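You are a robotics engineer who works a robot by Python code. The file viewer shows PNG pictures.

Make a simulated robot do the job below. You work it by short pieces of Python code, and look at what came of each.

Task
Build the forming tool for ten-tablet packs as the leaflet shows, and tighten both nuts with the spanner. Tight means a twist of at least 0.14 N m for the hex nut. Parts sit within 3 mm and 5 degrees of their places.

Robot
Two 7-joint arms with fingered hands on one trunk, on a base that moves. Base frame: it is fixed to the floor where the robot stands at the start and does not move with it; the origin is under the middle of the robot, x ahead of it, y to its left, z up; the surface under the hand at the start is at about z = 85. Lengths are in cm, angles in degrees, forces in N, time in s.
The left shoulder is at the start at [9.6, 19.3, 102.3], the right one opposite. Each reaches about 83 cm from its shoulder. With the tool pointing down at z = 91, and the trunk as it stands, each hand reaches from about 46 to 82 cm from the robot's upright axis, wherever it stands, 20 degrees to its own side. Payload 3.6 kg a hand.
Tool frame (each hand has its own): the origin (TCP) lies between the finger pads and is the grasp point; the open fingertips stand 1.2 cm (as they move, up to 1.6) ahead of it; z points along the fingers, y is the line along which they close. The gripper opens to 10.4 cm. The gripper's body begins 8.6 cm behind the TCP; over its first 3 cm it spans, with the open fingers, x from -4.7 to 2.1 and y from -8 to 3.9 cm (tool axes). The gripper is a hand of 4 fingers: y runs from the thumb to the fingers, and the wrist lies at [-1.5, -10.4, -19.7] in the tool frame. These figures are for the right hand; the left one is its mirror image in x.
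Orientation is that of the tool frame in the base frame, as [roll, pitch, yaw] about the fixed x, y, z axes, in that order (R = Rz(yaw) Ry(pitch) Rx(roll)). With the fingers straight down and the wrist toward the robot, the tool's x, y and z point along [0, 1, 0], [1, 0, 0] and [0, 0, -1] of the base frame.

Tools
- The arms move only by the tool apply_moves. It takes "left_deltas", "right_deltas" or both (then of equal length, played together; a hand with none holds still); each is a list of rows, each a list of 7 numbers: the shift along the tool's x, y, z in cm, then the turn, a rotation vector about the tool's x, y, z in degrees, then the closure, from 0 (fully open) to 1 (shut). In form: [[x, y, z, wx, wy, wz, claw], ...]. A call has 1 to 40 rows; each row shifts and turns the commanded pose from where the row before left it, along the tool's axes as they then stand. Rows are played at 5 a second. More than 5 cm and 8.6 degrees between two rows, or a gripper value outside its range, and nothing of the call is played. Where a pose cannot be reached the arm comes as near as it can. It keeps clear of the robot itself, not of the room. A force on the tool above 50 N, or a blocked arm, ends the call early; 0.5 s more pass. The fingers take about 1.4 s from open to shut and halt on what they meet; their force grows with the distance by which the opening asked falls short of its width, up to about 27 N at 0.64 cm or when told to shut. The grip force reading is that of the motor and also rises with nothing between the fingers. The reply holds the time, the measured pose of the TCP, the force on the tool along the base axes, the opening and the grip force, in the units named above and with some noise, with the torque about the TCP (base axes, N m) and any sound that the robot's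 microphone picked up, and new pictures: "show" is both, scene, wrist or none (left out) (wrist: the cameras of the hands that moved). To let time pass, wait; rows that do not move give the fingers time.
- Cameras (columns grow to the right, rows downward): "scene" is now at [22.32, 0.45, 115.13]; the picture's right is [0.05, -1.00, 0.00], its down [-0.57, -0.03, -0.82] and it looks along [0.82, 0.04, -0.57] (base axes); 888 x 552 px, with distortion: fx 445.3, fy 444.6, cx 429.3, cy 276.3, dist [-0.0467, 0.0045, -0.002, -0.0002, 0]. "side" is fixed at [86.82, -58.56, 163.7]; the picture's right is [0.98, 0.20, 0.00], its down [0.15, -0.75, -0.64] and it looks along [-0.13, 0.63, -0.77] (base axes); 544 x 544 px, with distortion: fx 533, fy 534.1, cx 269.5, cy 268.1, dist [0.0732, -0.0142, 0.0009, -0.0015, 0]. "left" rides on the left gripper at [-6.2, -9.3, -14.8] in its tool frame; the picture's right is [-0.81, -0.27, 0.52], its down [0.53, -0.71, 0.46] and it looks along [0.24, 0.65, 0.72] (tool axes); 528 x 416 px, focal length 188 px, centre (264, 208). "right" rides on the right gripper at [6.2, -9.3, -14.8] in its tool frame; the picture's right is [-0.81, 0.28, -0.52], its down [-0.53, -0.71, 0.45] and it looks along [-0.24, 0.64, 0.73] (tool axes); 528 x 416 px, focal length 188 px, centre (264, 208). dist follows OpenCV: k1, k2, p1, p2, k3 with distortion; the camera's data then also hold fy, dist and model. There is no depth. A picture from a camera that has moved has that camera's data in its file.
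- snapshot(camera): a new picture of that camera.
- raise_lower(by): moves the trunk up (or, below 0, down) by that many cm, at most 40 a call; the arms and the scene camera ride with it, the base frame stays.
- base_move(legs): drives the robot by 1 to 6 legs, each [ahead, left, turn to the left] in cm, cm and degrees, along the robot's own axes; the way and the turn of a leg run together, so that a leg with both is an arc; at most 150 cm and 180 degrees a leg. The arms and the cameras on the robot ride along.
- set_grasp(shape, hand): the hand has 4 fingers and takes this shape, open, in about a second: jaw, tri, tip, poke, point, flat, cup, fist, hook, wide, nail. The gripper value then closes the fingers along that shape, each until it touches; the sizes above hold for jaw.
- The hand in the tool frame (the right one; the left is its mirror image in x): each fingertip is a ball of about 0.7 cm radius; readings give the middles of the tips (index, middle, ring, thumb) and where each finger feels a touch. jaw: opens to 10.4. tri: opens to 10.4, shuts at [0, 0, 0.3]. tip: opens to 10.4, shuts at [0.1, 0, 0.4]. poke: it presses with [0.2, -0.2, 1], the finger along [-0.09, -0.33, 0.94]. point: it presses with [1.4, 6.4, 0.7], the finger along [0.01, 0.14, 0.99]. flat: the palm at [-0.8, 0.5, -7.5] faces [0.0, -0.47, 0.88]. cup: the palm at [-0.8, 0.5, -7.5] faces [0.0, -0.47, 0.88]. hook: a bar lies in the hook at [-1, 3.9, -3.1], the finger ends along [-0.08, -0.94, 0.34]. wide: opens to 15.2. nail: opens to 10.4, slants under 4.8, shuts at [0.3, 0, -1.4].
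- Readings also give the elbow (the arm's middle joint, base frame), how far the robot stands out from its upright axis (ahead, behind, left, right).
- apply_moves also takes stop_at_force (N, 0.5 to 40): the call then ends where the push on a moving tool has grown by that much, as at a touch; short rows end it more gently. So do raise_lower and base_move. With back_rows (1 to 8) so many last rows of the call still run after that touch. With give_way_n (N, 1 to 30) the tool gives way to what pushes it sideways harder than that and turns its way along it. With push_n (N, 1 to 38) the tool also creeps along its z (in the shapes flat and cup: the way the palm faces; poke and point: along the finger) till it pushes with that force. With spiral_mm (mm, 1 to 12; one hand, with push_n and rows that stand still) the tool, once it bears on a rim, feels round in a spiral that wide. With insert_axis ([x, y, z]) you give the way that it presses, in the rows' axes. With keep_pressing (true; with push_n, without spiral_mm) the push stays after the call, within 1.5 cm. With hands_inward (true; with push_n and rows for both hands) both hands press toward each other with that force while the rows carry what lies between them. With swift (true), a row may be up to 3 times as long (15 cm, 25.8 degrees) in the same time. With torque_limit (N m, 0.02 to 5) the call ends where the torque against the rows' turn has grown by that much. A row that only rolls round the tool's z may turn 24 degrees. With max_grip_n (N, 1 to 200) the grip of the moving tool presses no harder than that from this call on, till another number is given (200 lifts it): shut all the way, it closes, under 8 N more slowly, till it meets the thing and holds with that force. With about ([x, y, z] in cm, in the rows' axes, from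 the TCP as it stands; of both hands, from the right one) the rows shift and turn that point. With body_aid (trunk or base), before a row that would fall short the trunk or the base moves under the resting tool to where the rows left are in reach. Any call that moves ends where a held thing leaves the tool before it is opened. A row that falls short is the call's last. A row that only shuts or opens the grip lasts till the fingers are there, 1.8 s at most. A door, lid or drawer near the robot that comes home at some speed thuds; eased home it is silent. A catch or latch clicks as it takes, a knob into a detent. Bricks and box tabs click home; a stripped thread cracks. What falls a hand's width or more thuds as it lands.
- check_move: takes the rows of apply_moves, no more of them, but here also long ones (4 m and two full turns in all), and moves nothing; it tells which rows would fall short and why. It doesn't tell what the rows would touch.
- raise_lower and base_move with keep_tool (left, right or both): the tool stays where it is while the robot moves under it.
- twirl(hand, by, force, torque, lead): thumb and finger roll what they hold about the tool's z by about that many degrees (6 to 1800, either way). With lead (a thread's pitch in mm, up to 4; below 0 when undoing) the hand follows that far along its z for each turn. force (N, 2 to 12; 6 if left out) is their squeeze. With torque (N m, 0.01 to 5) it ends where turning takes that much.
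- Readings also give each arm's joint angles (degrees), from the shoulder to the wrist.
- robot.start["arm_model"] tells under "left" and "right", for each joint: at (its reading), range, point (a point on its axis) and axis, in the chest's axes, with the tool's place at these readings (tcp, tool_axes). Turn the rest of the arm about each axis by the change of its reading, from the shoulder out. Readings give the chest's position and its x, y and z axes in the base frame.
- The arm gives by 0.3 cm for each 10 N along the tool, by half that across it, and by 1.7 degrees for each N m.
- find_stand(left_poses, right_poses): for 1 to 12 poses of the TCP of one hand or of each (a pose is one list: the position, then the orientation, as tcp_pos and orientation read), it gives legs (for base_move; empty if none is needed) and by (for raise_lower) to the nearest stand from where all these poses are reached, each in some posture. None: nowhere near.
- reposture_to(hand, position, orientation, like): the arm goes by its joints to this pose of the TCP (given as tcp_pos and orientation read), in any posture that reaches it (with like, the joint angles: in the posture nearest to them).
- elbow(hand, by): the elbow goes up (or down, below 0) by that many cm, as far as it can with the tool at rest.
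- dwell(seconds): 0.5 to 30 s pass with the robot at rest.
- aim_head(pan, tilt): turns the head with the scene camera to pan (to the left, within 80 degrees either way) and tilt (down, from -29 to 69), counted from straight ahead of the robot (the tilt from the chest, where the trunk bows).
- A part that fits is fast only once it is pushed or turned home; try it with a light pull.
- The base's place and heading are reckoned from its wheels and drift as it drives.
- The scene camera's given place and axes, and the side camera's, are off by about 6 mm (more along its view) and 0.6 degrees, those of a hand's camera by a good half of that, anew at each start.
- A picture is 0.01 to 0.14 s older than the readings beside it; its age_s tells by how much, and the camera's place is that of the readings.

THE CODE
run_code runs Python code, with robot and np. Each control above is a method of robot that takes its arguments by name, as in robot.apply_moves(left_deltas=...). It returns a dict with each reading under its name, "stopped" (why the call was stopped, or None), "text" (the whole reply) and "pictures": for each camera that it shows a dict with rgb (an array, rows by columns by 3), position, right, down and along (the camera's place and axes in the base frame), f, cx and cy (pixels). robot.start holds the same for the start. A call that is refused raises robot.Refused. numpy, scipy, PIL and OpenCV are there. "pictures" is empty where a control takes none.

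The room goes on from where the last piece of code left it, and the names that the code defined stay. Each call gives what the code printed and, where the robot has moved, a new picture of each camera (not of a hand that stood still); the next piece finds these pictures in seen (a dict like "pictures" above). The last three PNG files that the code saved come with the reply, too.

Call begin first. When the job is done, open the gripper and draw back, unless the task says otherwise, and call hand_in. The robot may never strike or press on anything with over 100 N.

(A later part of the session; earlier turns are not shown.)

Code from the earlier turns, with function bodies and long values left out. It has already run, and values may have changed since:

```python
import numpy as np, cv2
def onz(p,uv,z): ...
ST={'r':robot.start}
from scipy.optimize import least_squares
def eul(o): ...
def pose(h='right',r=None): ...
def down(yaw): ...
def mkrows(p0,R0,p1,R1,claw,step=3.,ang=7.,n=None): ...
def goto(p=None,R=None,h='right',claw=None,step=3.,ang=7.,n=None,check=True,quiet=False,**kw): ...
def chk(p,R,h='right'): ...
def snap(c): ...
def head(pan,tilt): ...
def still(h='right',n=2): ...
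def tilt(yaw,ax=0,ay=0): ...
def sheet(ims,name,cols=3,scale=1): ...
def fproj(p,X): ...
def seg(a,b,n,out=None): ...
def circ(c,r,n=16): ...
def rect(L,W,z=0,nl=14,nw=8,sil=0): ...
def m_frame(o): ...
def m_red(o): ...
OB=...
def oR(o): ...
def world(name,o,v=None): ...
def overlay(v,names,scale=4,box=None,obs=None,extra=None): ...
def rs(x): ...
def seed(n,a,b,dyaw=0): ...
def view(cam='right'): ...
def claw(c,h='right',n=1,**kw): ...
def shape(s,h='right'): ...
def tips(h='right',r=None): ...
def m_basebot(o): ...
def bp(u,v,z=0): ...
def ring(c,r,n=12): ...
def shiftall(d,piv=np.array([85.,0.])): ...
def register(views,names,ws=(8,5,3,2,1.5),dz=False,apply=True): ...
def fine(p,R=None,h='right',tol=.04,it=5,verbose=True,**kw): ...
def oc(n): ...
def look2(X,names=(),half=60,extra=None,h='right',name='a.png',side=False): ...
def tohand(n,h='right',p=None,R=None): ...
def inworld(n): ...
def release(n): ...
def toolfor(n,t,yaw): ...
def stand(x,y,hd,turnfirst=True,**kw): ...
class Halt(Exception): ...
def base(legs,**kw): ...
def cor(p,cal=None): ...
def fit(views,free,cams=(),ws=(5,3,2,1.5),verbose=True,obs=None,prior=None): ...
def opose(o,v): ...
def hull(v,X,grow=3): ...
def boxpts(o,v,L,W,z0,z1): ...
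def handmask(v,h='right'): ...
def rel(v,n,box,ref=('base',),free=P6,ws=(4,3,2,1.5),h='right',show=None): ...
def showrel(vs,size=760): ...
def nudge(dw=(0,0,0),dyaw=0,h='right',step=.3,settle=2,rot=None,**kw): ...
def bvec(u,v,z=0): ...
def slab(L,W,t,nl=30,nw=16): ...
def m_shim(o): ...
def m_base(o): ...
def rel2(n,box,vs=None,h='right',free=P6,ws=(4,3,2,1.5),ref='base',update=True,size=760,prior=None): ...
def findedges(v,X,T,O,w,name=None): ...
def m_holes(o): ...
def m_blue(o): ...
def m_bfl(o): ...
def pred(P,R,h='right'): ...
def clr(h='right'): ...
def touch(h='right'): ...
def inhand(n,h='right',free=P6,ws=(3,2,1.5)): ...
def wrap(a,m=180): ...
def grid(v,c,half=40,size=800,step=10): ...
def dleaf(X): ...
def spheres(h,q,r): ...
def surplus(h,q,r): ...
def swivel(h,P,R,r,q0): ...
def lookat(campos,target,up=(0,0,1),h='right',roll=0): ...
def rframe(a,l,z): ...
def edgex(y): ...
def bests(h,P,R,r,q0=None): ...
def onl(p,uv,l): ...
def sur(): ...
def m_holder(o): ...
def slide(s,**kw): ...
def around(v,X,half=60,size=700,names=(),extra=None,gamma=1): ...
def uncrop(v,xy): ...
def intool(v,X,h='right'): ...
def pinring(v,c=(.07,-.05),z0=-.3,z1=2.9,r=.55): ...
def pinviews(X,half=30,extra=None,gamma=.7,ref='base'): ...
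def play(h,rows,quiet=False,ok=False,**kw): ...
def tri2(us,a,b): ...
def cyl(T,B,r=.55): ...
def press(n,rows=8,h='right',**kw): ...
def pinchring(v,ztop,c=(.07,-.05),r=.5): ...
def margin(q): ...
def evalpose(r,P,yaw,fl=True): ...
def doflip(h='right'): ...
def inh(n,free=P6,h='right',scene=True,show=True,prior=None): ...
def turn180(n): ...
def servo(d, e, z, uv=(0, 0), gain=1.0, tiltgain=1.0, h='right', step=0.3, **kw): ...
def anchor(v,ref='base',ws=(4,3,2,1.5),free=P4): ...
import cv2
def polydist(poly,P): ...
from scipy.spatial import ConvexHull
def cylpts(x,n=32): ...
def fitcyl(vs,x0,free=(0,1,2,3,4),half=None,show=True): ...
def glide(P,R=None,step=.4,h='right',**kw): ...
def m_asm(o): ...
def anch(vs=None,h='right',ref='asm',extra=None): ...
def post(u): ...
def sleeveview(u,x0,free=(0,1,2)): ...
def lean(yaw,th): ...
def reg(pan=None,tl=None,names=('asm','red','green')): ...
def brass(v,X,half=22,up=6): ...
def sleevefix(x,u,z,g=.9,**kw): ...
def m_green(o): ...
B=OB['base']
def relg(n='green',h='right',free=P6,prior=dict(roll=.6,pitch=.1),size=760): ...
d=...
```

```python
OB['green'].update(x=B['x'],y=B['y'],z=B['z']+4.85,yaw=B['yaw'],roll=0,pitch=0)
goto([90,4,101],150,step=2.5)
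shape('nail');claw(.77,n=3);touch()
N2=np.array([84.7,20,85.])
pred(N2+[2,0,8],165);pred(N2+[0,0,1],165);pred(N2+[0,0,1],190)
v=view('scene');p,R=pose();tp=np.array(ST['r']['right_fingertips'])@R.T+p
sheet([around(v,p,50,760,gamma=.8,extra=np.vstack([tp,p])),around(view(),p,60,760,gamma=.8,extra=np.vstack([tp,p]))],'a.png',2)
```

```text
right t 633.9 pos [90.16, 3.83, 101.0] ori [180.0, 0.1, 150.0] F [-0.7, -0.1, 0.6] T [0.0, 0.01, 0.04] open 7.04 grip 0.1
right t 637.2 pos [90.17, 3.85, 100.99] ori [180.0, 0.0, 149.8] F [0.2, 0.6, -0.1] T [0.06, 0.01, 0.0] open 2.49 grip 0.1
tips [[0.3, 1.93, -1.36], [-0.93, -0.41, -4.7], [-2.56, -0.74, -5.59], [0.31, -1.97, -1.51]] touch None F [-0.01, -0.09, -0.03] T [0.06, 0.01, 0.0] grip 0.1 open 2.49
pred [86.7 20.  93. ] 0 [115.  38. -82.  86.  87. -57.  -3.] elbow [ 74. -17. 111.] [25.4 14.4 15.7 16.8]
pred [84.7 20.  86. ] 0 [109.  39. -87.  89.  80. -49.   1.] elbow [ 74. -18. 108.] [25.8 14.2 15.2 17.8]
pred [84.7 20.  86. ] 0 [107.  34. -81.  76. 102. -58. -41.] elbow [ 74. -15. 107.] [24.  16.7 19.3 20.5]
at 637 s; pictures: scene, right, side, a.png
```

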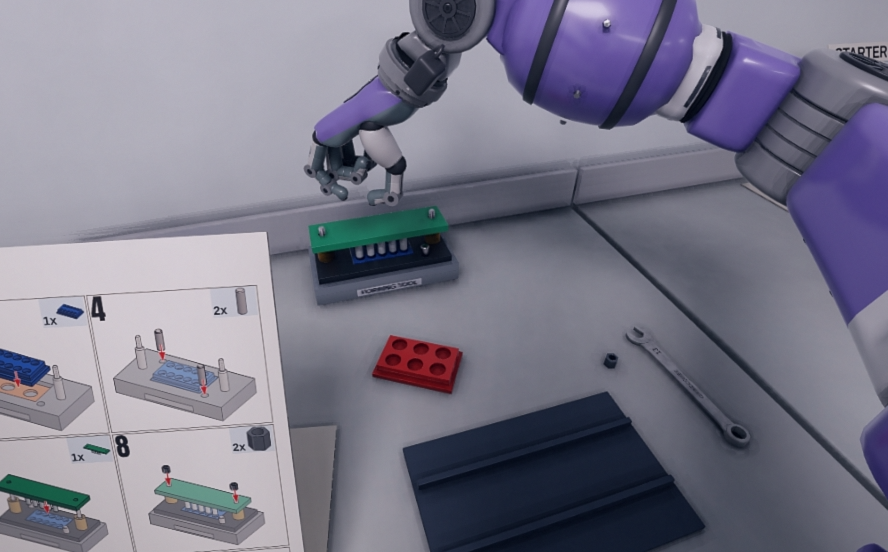

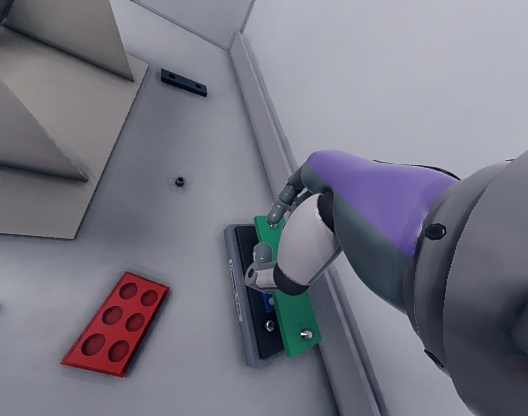

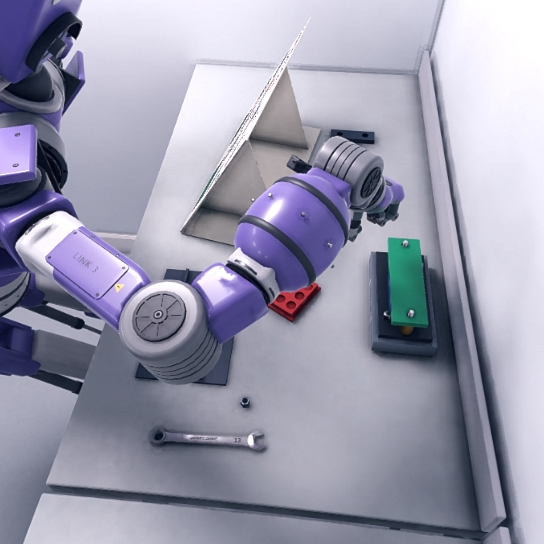

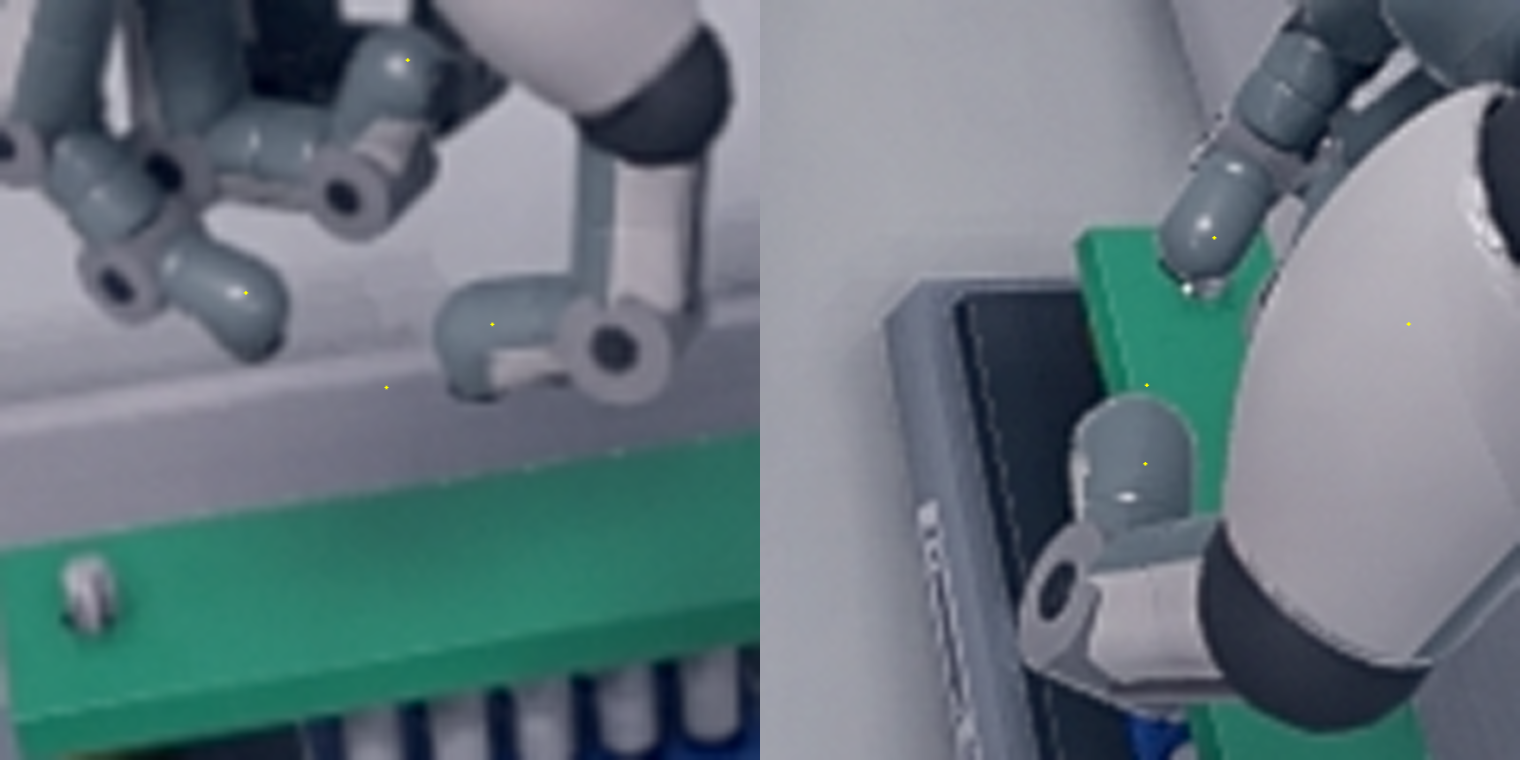

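```python
goto([88,17,96],165,step=2.5)
glide([87.5,20.5,88.5],165,step=1);sur()
va=view()
glide([88,18,88.5],200,step=1);sur()
vb=view()
def hexpts(x,n=5):
    a=np.radians(x[5]+30+60*np.arange(7));V=np.c_[np.cos(a),np.sin(a),0*a]*x[3]/np.sqrt(3)
    u=np.vstack([V[i]+(V[i+1]-V[i])*s for i in range(6) for s in np.arange(n)/n]);R=eul([x[6],x[7],0])
    return np.vstack([u+[0,0,-x[4]/2],u+[0,0,x[4]/2]])@R.T+[x[0],x[1],x[2]+x[4]/2]
N2=np.array([84.7,20,85.])
sheet([around(v,N2+[0,0,.6],30,760,gamma=.6) for v in (va,vb)],'a.png',2)
```

```text
right t 638.9 pos [87.72, 17.2, 95.91] ori [-179.9, -0.2, 164.8] F [1.0, -0.7, 0.4] T [0.0, 0.01, 0.0] open 2.54 grip 0.1
right t 641.1 pos [87.67, 20.26, 88.53] ori [179.7, 0.3, 165.3] F [0.8, 0.0, -0.2] T [0.02, -0.02, -0.01] open 2.54 grip 0.1
q [110.4, 36.5, -83.4, 81.8, 85.6, -52.3, -6.5] elbow [73.92, -16.05, 108.79] surplus [ 8.39 54.14 15.12  7.82] chest [33.23, 3.71, 114.38]
right t 645.2 pos [87.97, 18.06, 88.64] ori [179.9, 0.0, -160.2] F [-0.1, 0.5, 0.3] T [0.02, 0.04, 0.02] open 2.54 grip 0.1
q [107.4, 30.3, -73.9, 61.2, 107.0, -72.3, -59.7] elbow [73.66, -13.04, 107.71] surplus [11.79 55.79 11.06  7.84] chest [33.23, 3.7, 114.38]
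at 645 s; pictures: scene, right, side, a.png
```

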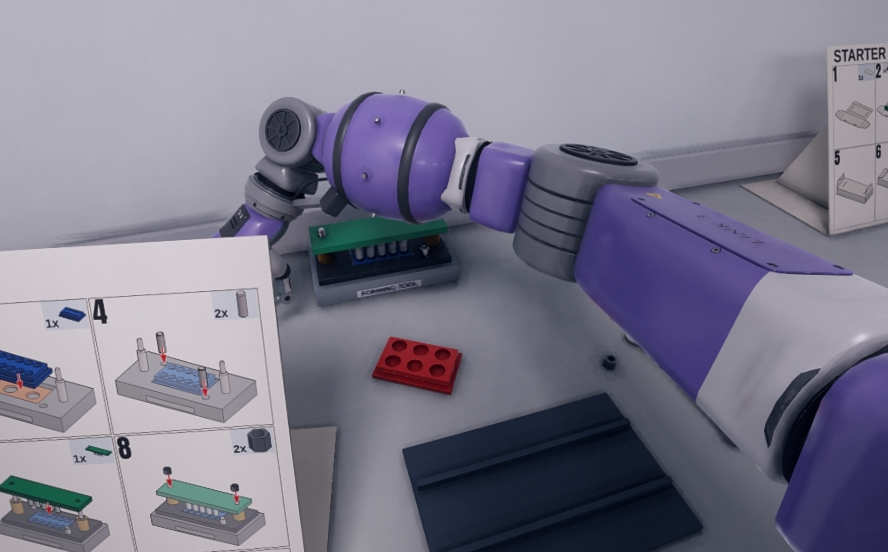

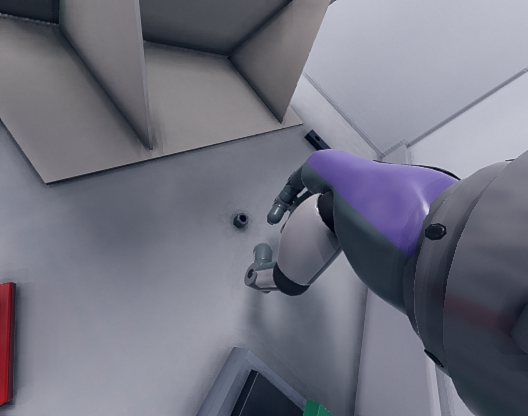

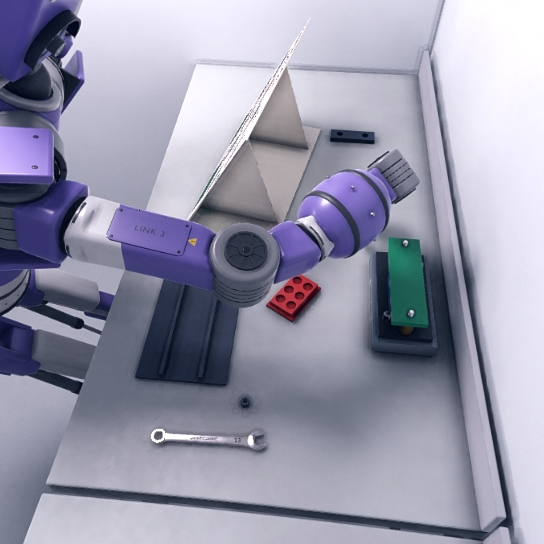

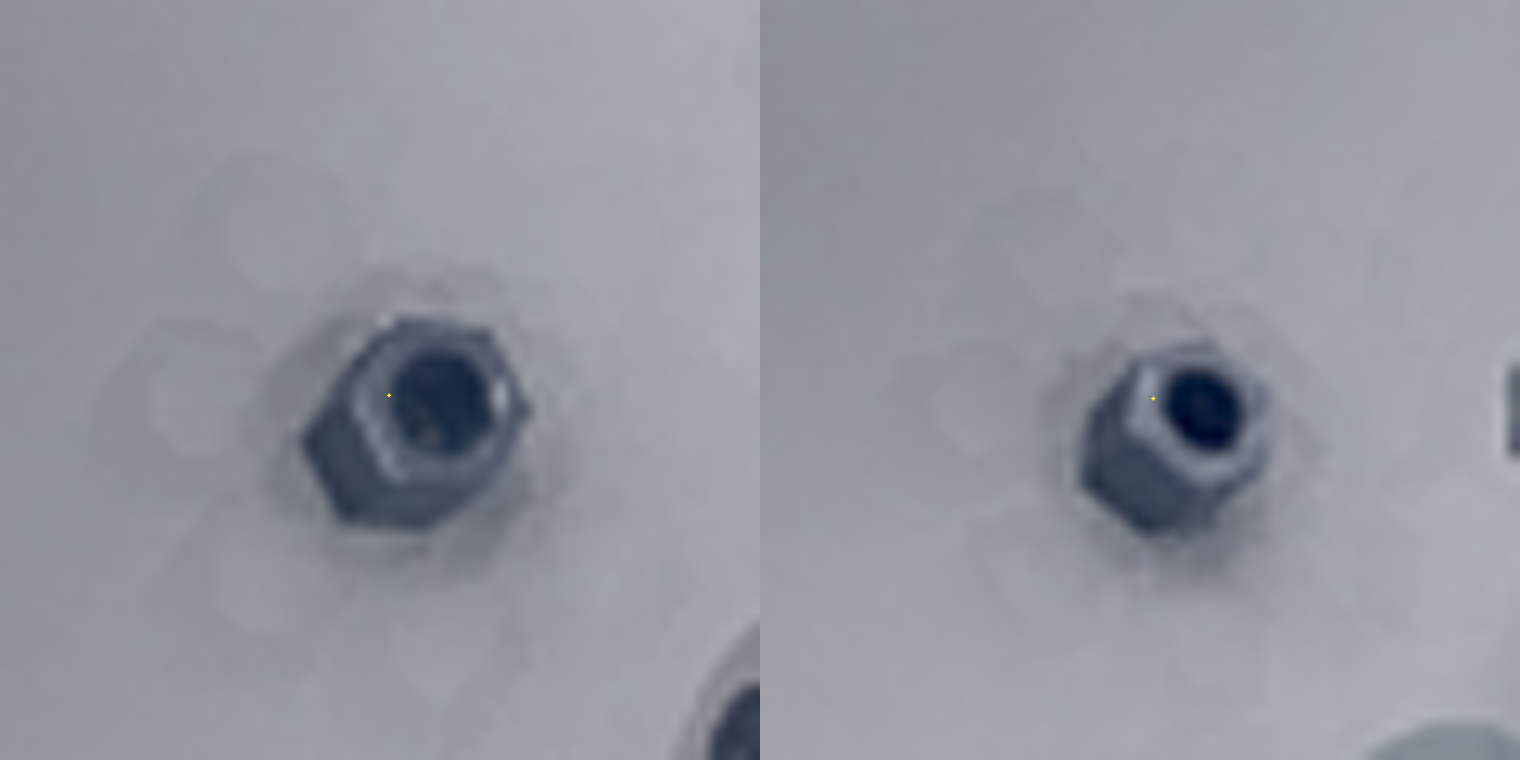

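```python
def darkc(v,X,half=16,up=8,fr=.55):
    c=fproj(cor(v),np.atleast_2d(X))[0];H,W=v['rgb'].shape[:2]
    x0=int(np.clip(c[0]-half,0,W-2*half));y0=int(np.clip(c[1]-half,0,H-2*half))
    I=cv2.resize(v['rgb'][y0:y0+2*half,x0:x0+2*half].astype(np.float32).mean(2),None,fx=up,fy=up,interpolation=cv2.INTER_CUBIC)
    bg=np.median(I);fg=np.percentile(I[I<(bg+I.min())/2],60)
    m=(I<fg+(bg-fg)*fr).astype(np.uint8)
    cs=cv2.findContours(m,cv2.RETR_EXTERNAL,cv2.CHAIN_APPROX_NONE)[0]
    cc=(c-[x0,y0])*up
    P=max(cs,key=lambda k:cv2.contourArea(k)/(1+(np.linalg.norm(k[:,0].mean(0)-cc)/(5*up))**2))[:,0,:].astype(float)
    return (P[::3]+.5)/up-.5+[x0,y0]
def fithex(vs,x0,free=(0,1,3,4,5),seg=darkc,size=500,half=20):
    free=list(free);x0=np.array(list(x0)+[0,0][:8-len(x0)],float)
    Ps=[seg(v,x0[:3]+[0,0,x0[4]/2]) for v in vs];bestS=None
    for dy in ((0,20,40) if 5 in free else (0,)):
        x=x0.copy();x[5]+=dy
        def res(y):
            x[free]=y;out=[]
            for v,P in zip(vs,Ps):
                Q=fproj(cor(v),hexpts(x,1));out.append(polydist(Q[ConvexHull(Q).vertices],P))
            return np.concatenate(out)
        S=least_squares(res,x[free],loss='soft_l1',f_scale=.5);S=least_squares(res,S.x,loss='cauchy',f_scale=.3);res(S.x)
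        if bestS is None or S.cost<bestS[0]: bestS=(S.cost,x.copy(),S)
    x=bestS[1];x[5]%=60;print('hex',x,'mad',round(float(np.median(abs(bestS[2].fun))),2))
    return x,[around(v,x[:3]+[0,0,x[4]/2],half,size,extra=hexpts(x),gamma=.6) for v in vs]
xa,ia=fithex([va],[85,19.8,85,1.3,1.2,0]);xb,ib=fithex([vb],[85,19.8,85,1.3,1.2,0]);xc,ic=fithex([va,vb],[85,19.8,85,1.3,1.2,0],free=(0,1,2,3,4,5))
vsn=view('scene');xd,idd=fithex([vsn],[75.7,-23.2,85,1.3,1.2,0])
sheet(ia+ib+idd+ic,'a.png',3)
```

```text
hex [84.95 19.81 85.    1.34  1.08 40.25  0.    0.  ] mad 0.1
hex [85.1  19.87 85.    1.3   1.01 38.84  0.    0.  ] mad 0.28
hex [85.07 19.96 84.59  1.35  1.16 39.89  0.    0.  ] mad 0.38
hex [ 75.4  -22.07  85.     1.45   1.02   9.97   0.     0.  ] mad 0.3
at 645 s; pictures: a.png
```

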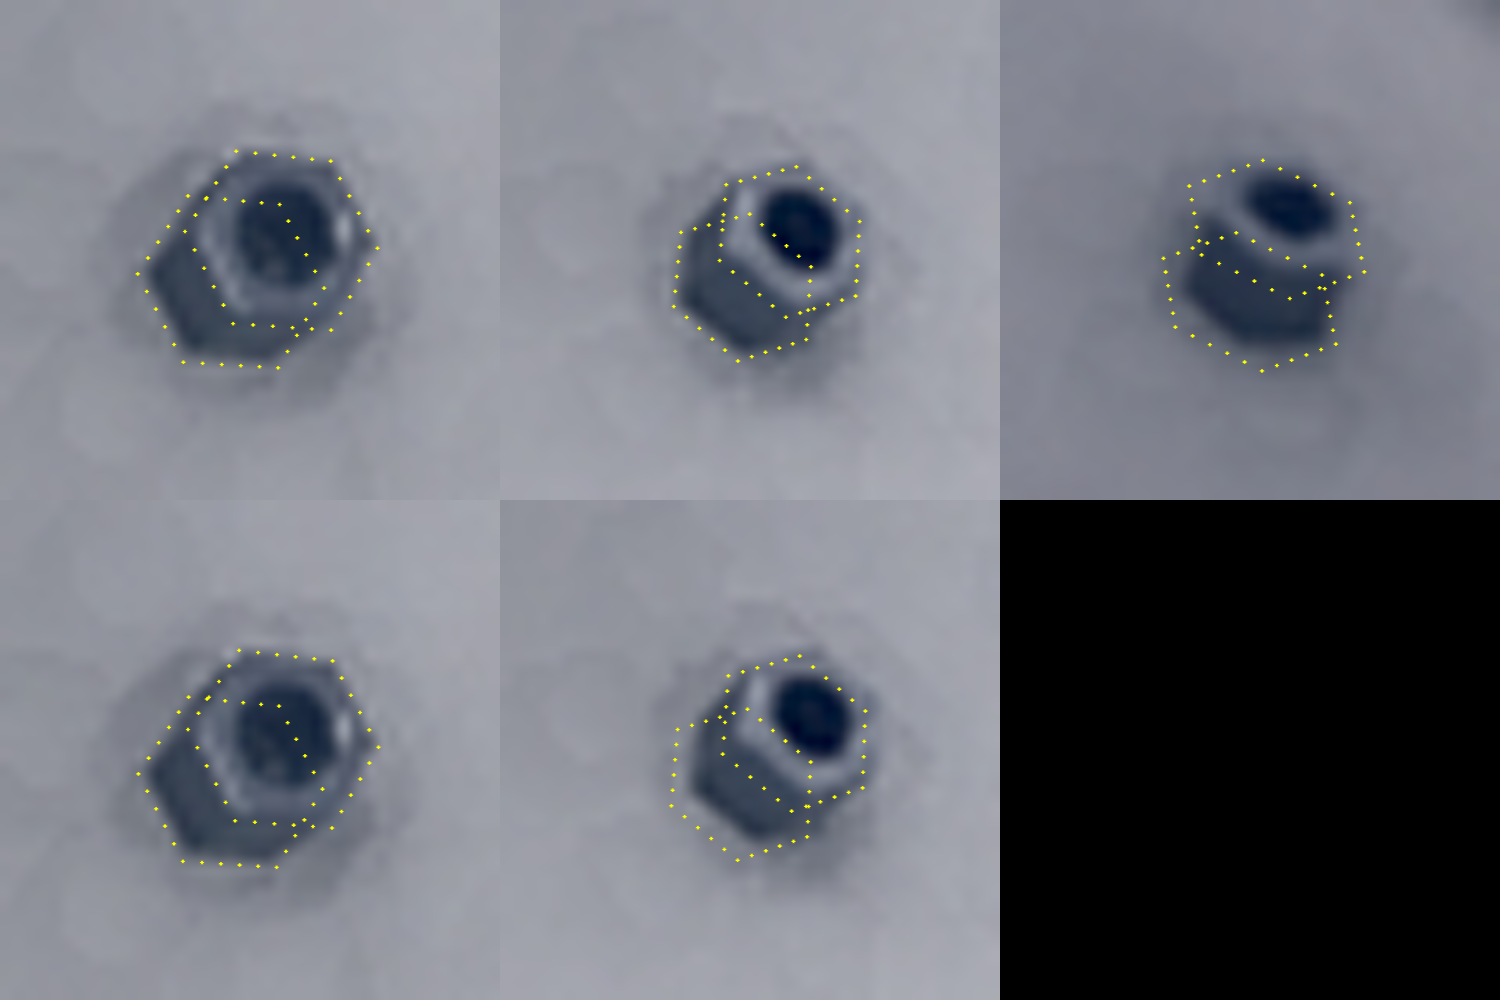

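```python
N2=np.array([85.03,19.85,85.]);R=down(190);G=N2-R[:,0]*.3
glide(G+[0,0,3],R,step=.8)
glide(G+[0,0,1.4],R,step=.3,stop_at_force=2.5)
v=view();x,im=fithex([v],list(N2)+[1.32,1.08,40],free=(0,1),size=760);p,Rm=pose();print(Rm.T@(x[:3]-p));touch()
sheet([around(v,x[:3]+[0,0,.5],45,900,extra=hexpts(x),gamma=.6)],'a.png',1)
```

```text
right t 646.7 pos [85.45, 19.94, 87.9] ori [-179.8, 0.0, -169.6] F [0.5, 0.3, -0.1] T [0.0, -0.01, 0.0] open 2.54 grip 0.0
right t 648.5 pos [85.12, 19.97, 86.46] ori [-179.9, 0.0, -170.0] F [0.8, 0.8, 0.2] T [-0.07, 0.03, 0.0] open 2.54 grip 0.0
hex [85.05 19.81 85.    1.32  1.08 40.    0.    0.  ] mad 0.19
[ 0.09 -0.14  1.46]
tips [[0.3, 1.93, -1.36], [-0.93, -0.41, -4.7], [-2.56, -0.74, -5.59], [0.31, -1.97, -1.51]] touch None F [-0.18, -0.29, 0.14] T [-0.07, 0.03, 0.0] grip 0.0 open 2.54
at 649 s; pictures: scene, right, side, a.png
```

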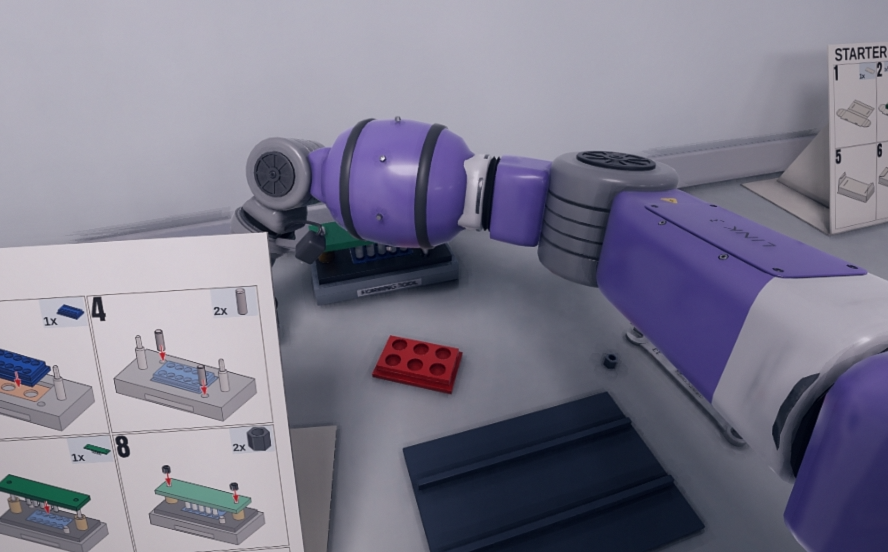

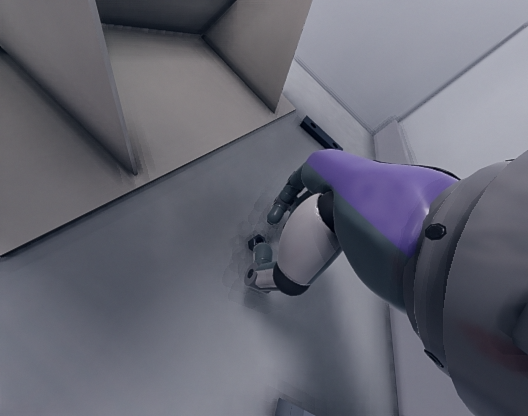

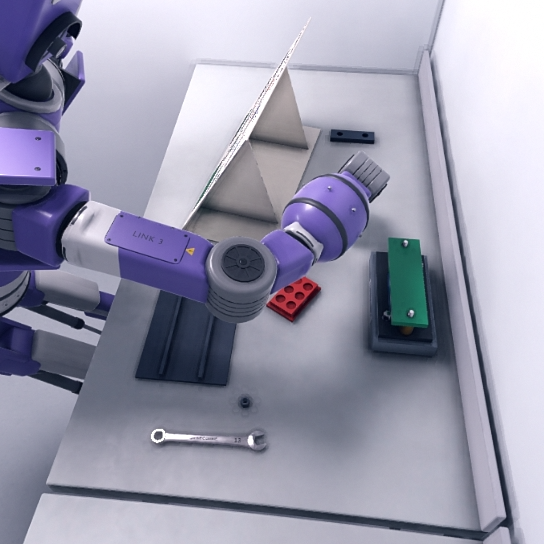

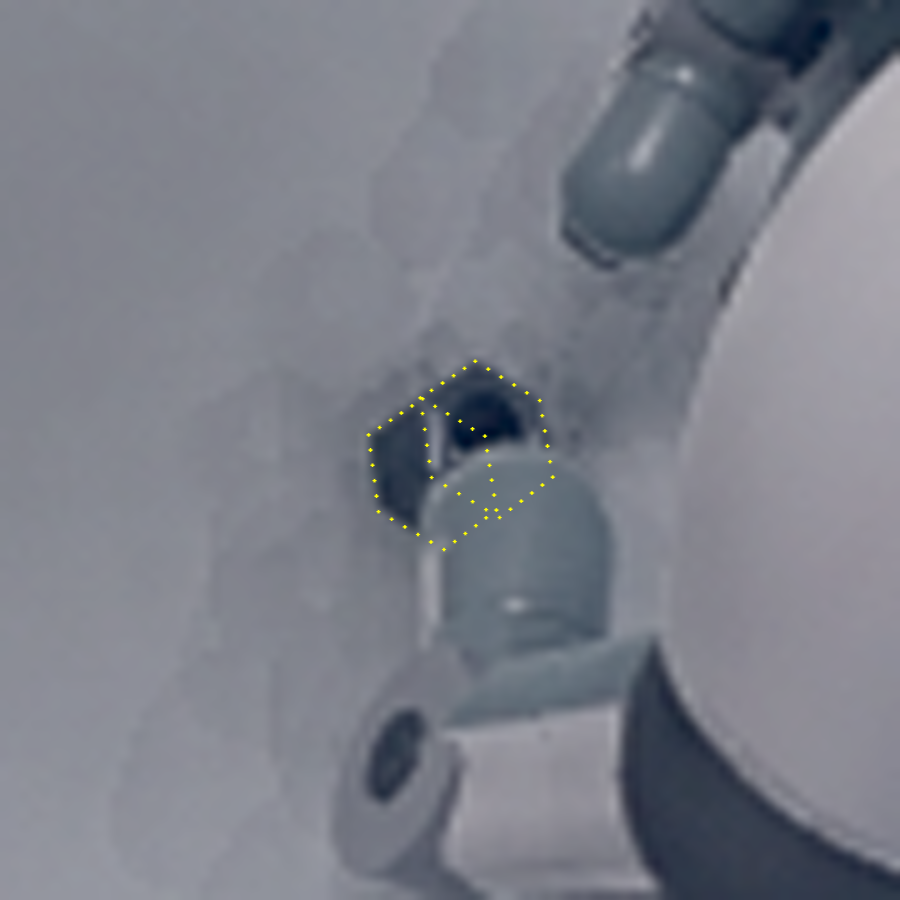

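```python
N2=np.array([85.05,19.82,85.]);G=N2-R[:,0]*.3
glide(G+[0,0,.4],R,step=.2,stop_at_force=2.5,ok=True);p,Rm=pose();print(Rm.T@(N2-p))
r=nudge([0,0,-1.3],step=.1,stop_at_force=2,ok=True);touch();p,Rm=pose();print(Rm.T@(N2-p))
v=view()
sheet([around(v,N2+[0,0,.5],45,900,extra=hexpts(list(N2)+[1.32,1.08,40,0,0]),gamma=.6)],'a.png',1)
```

```text
right t 650.3 pos [85.18, 19.87, 85.37] ori [-179.9, 0.0, -170.0] F [0.2, -0.1, 0.8] T [-0.04, 0.03, 0.0] open 2.54 grip 0.1
[ 0.14 -0.03  0.37]
STOPPED: stopped in row 14 (right hand): the force on the tool changed by as much as was asked; the commanded pose now lies on the row's line, as far along as the tool got
right t 653.7 pos [85.28, 19.86, 84.31] ori [-179.9, 0.0, -170.0] F [-1.2, -0.4, 1.6] T [0.01, 0.02, 0.01] open 2.43 grip 0.1
tips [[0.15, 1.86, -1.42], [-0.93, -0.41, -4.7], [-2.56, -0.74, -5.59], [0.19, -2.0, -1.51]] touch [[0.62, 1.49, -0.68], None, None, None] F None T [0.01, 0.02, 0.01] grip 0.1 open 2.43
[ 0.23 -0.   -0.69]
at 654 s; pictures: scene, right, side, a.png
```

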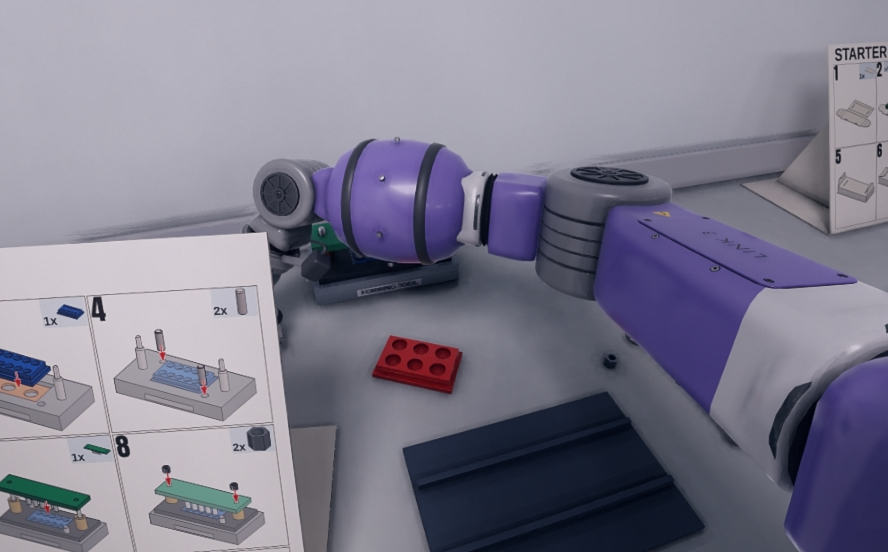

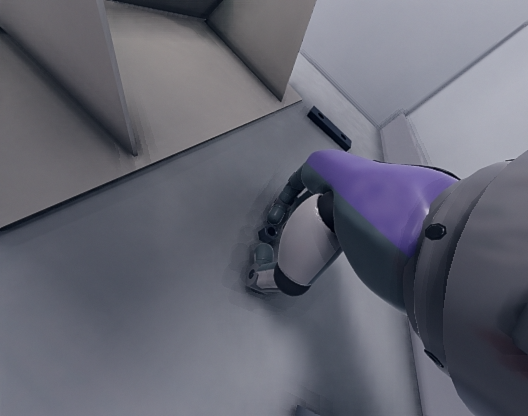

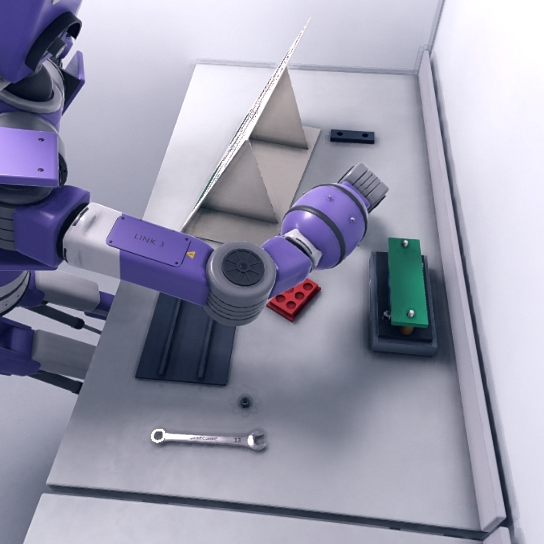

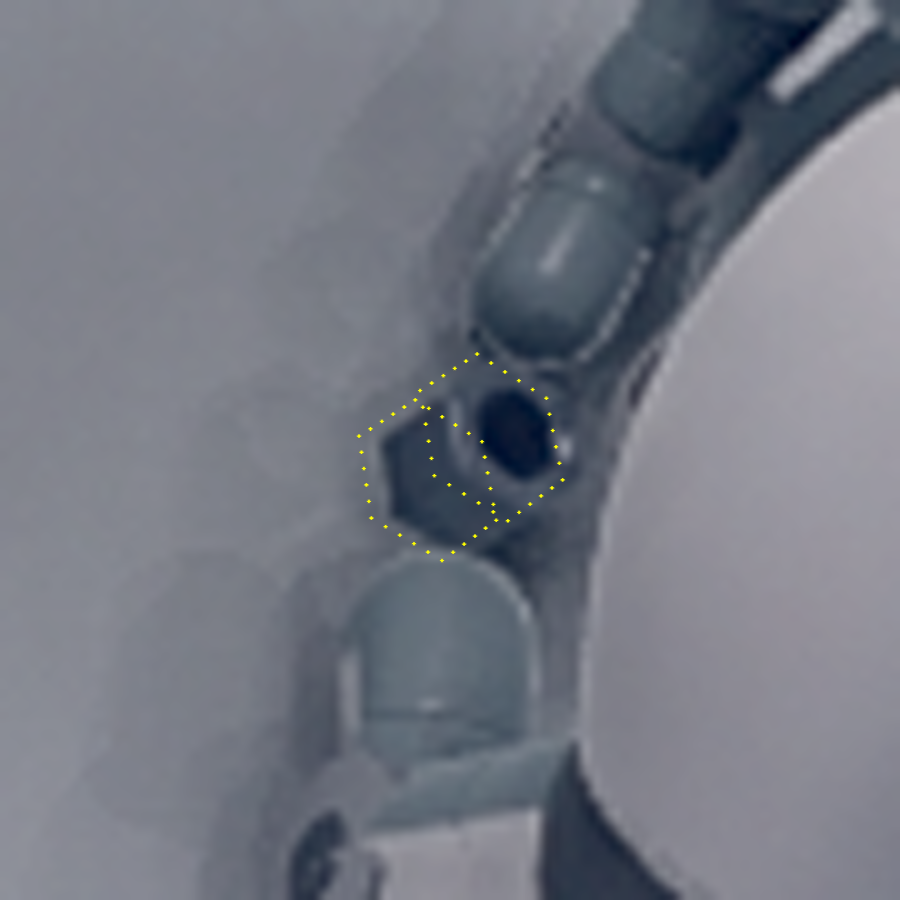

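```python
def holec(v,X,half=7,up=8):
    # centre of the nut's dark bore near the projection of X
    c=fproj(cor(v),np.atleast_2d(X))[0];x0=int(c[0]-half);y0=int(c[1]-half)
    I=cv2.resize(v['rgb'][y0:y0+2*half+1,x0:x0+2*half+1].astype(np.float32).mean(2),None,fx=up,fy=up,interpolation=cv2.INTER_CUBIC)
    t=I.min()+(np.median(I)-I.min())*.4;n,lab,stt,cen=cv2.connectedComponentsWithStats((I<t).astype(np.uint8))
    k=lab[np.unravel_index(I.argmin(),I.shape)];return (cen[k]+.5)/up-.5+[x0,y0]
def nutintool(z,h='right',X=None):
    v=view(h);p,R=v['tool'][h];X=p+R@[.2,0,z] if X is None else X
    c=holec(v,X);W=onz(cor(v),c,(p+R@[.2,0,z])[2]);W=np.ravel(W);print('nut top centre in tool',R.T@(W-p));return v,W
v,W=nutintool(-.69-1.1)
nudge(R@[-.15,0,-.12],step=.1)
r=press(3,rows=4)
v,W=nutintool(-.69-1.1)
play('right',[[0,0,0,0,0,0,1.]]*4,max_grip_n=5,push_n=3,ok=True);touch()
nudge([0,0,1.6],step=.8);touch()
v,W=nutintool(-.69-1.1)
sheet([around(v,W,45,900,gamma=.6)],'a.png',1)
```

```text
nut top centre in tool [ 0.04  0.13 -1.79]
right t 654.5 pos [85.49, 19.89, 84.3] ori [-179.9, 0.0, -170.0] F [0.4, 0.7, 0.7] T [0.04, -0.01, -0.01] open 2.44 grip 0.1
right t 655.8 pos [85.49, 19.91, 84.26] ori [-180.0, -0.1, -170.0] F [-0.5, 0.3, 1.4] T [0.02, 0.01, -0.02] open 2.44 grip 0.0
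tips [[0.12, 1.91, -1.33], [-0.93, -0.41, -4.7], [-2.56, -0.74, -5.59], [0.19, -2.0, -1.51]] touch [[0.59, 1.5, -0.66], None, None, None] F [0.0, -0.03, 2.4] T [0.02, 0.01, -0.02] grip 0.0 open 2.44
nut top centre in tool [ 0.56  0.15 -1.79]
right t 658.2 pos [85.5, 19.91, 84.35] ori [-180.0, 0.0, -170.0] F [-0.3, -0.6, 3.1] T [0.04, 0.05, -0.02] open 0.97 grip 5.1
tips [[0.3, 1.07, -1.37], [-0.85, -0.3, -5.73], [-2.52, -0.56, -6.4], [0.26, -1.36, -1.55]] touch [[0.44, 0.95, -1.07], None, None, [0.2, -0.69, -1.45]] F [-0.44, -0.69, 3.12] T [0.04, 0.05, -0.02] grip 5.1 open 0.97
right t 659.1 pos [85.42, 19.95, 85.7] ori [-179.9, 0.0, -170.0] F [0.0, 0.3, -0.1] T [0.02, 0.02, -0.02] open 0.8 grip 5.3
tips [[0.39, 1.08, -1.27], [-0.85, -0.3, -5.73], [-2.52, -0.56, -6.4], [0.13, -1.28, -1.53]] touch [[0.39, 0.61, -1.4], None, None, [0.2, -0.77, -1.53]] F [0.27, -0.02, -0.34] T [0.02, 0.02, -0.02] grip 5.3 open 0.8
nut top centre in tool [ 0.42 -0.21 -1.79]
at 659 s; pictures: scene, right, side, a.png
```

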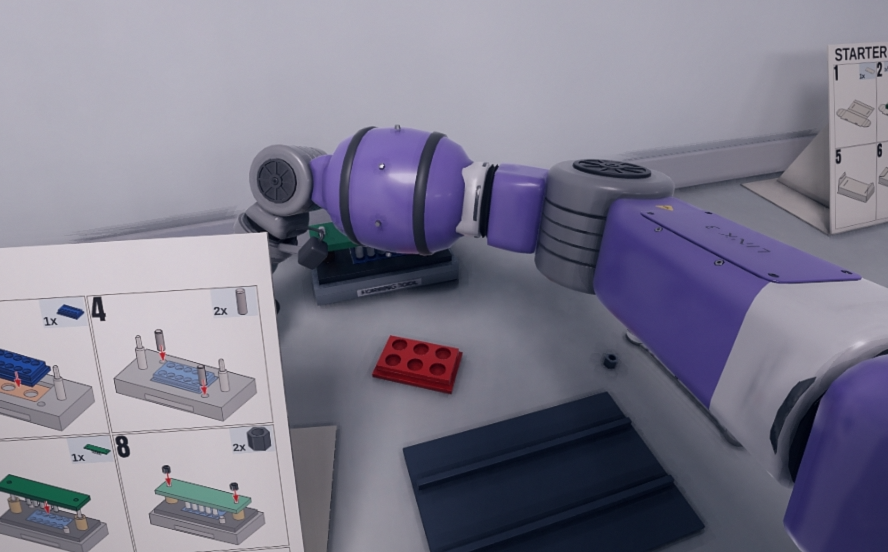

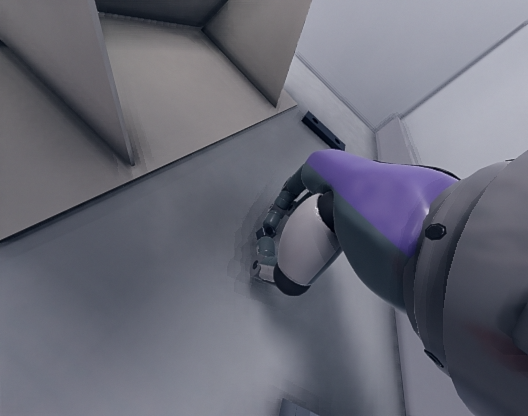

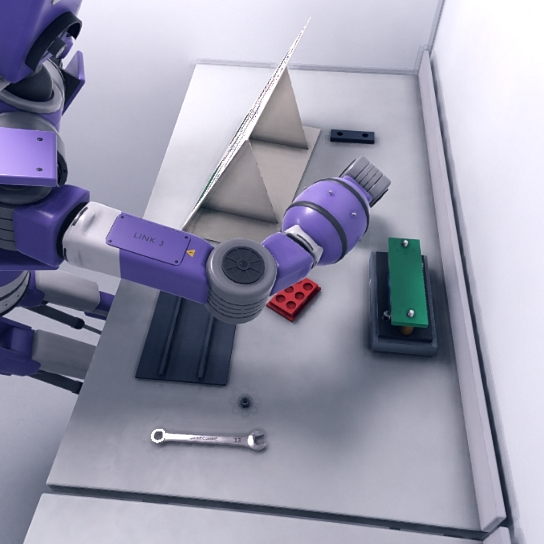

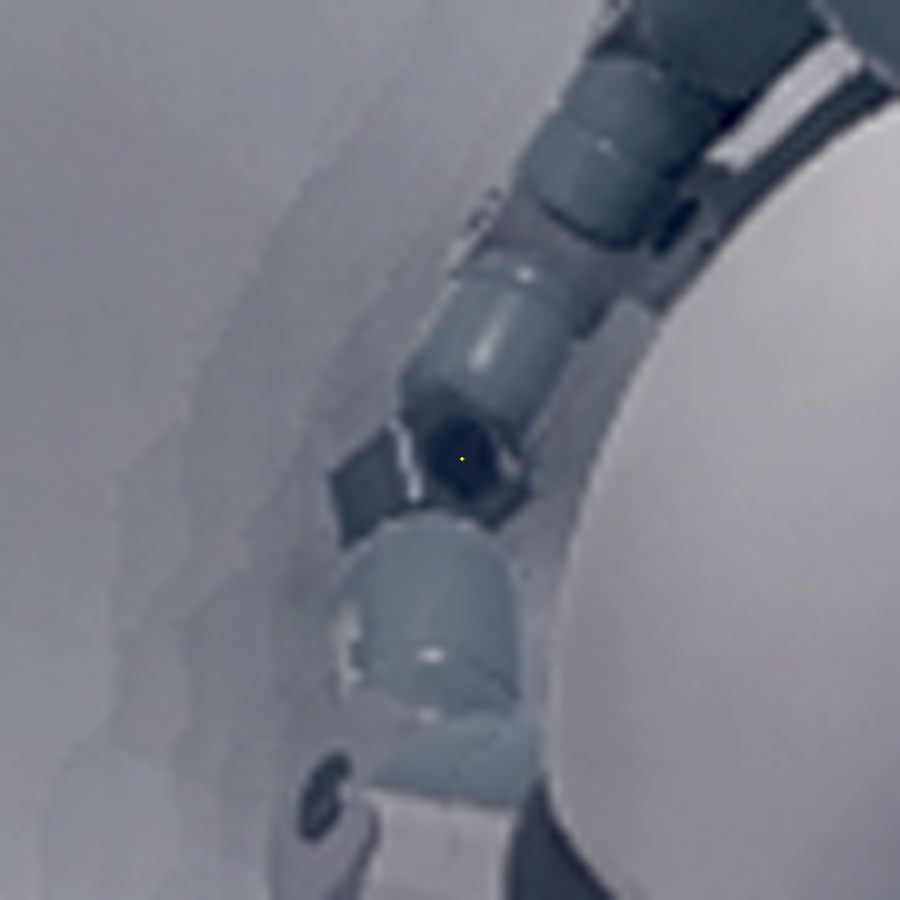

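```python
goto([86,17,89],175,step=1.5)
goto([90,12,95.5],170,step=1.5)
R=down(170);nb=np.array([.4,-.1,-.68])
glide(bp(7.6,0,6.5)-R@nb,R,step=.8);touch();sur()
def anchg(vs=None,h='right'):
    vs=vs or [view('scene'),view(h)];us=[]
    for v in vs:
        v['mask']=handmask(v,h);us.append(anchor(v,'green'));print('  anchor',v['cam'],us[-1]['moved'])
    return us
def nutview(u,z=6.3,extra=None,half=24):
    us=anchg();ex=np.vstack([ring(bp(u,0,5.85),.4),ring(bp(u,0,4.85),.42)]+([extra] if extra is not None else []))
    sheet([around(v,bp(u,0,z),half if v['cam']=='scene' else int(half*1.3),760,extra=ex,gamma=.6) for v in us],'a.png',2);return us
us=nutview(7.6)
```

```text
right t 660.2 pos [86.21, 16.89, 88.92] ori [-179.8, 0.2, 175.0] F [0.1, 0.2, 0.0] T [-0.02, -0.01, 0.01] open 0.8 grip 5.4
right t 661.9 pos [89.92, 12.11, 95.56] ori [179.8, -0.4, 170.2] F [0.0, 0.3, 0.1] T [-0.02, -0.02, -0.02] open 0.89 grip 5.1
right t 664.8 pos [98.23, 9.28, 93.51] ori [-180.0, -0.1, 169.9] F [0.5, 0.3, -0.1] T [-0.02, -0.01, 0.01] open 0.87 grip 5.0
tips [[0.41, 1.01, -1.44], [-0.85, -0.3, -5.73], [-2.52, -0.56, -6.4], [0.15, -1.41, -1.49]] touch [[0.35, 0.58, -1.17], None, None, [0.21, -0.78, -1.51]] F [0.23, 0.02, -0.2] T [-0.02, -0.01, 0.01] grip 5.0 open 0.87
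q [112.7, 38.6, -71.8, 54.6, 101.9, -68.8, -43.5] elbow [74.17, -17.31, 110.32] surplus [18.27 65.98  5.59 12.93] chest [33.26, 3.88, 114.24]
  anchor scene (array([0.05, 0.05, 0.03]), 0.12, [(96, 0.26)])
  anchor right (array([-0.24, -0.32,  0.67]), 0.27, [(49, 0.16)])
at 665 s; pictures: scene, right, side, a.png
```

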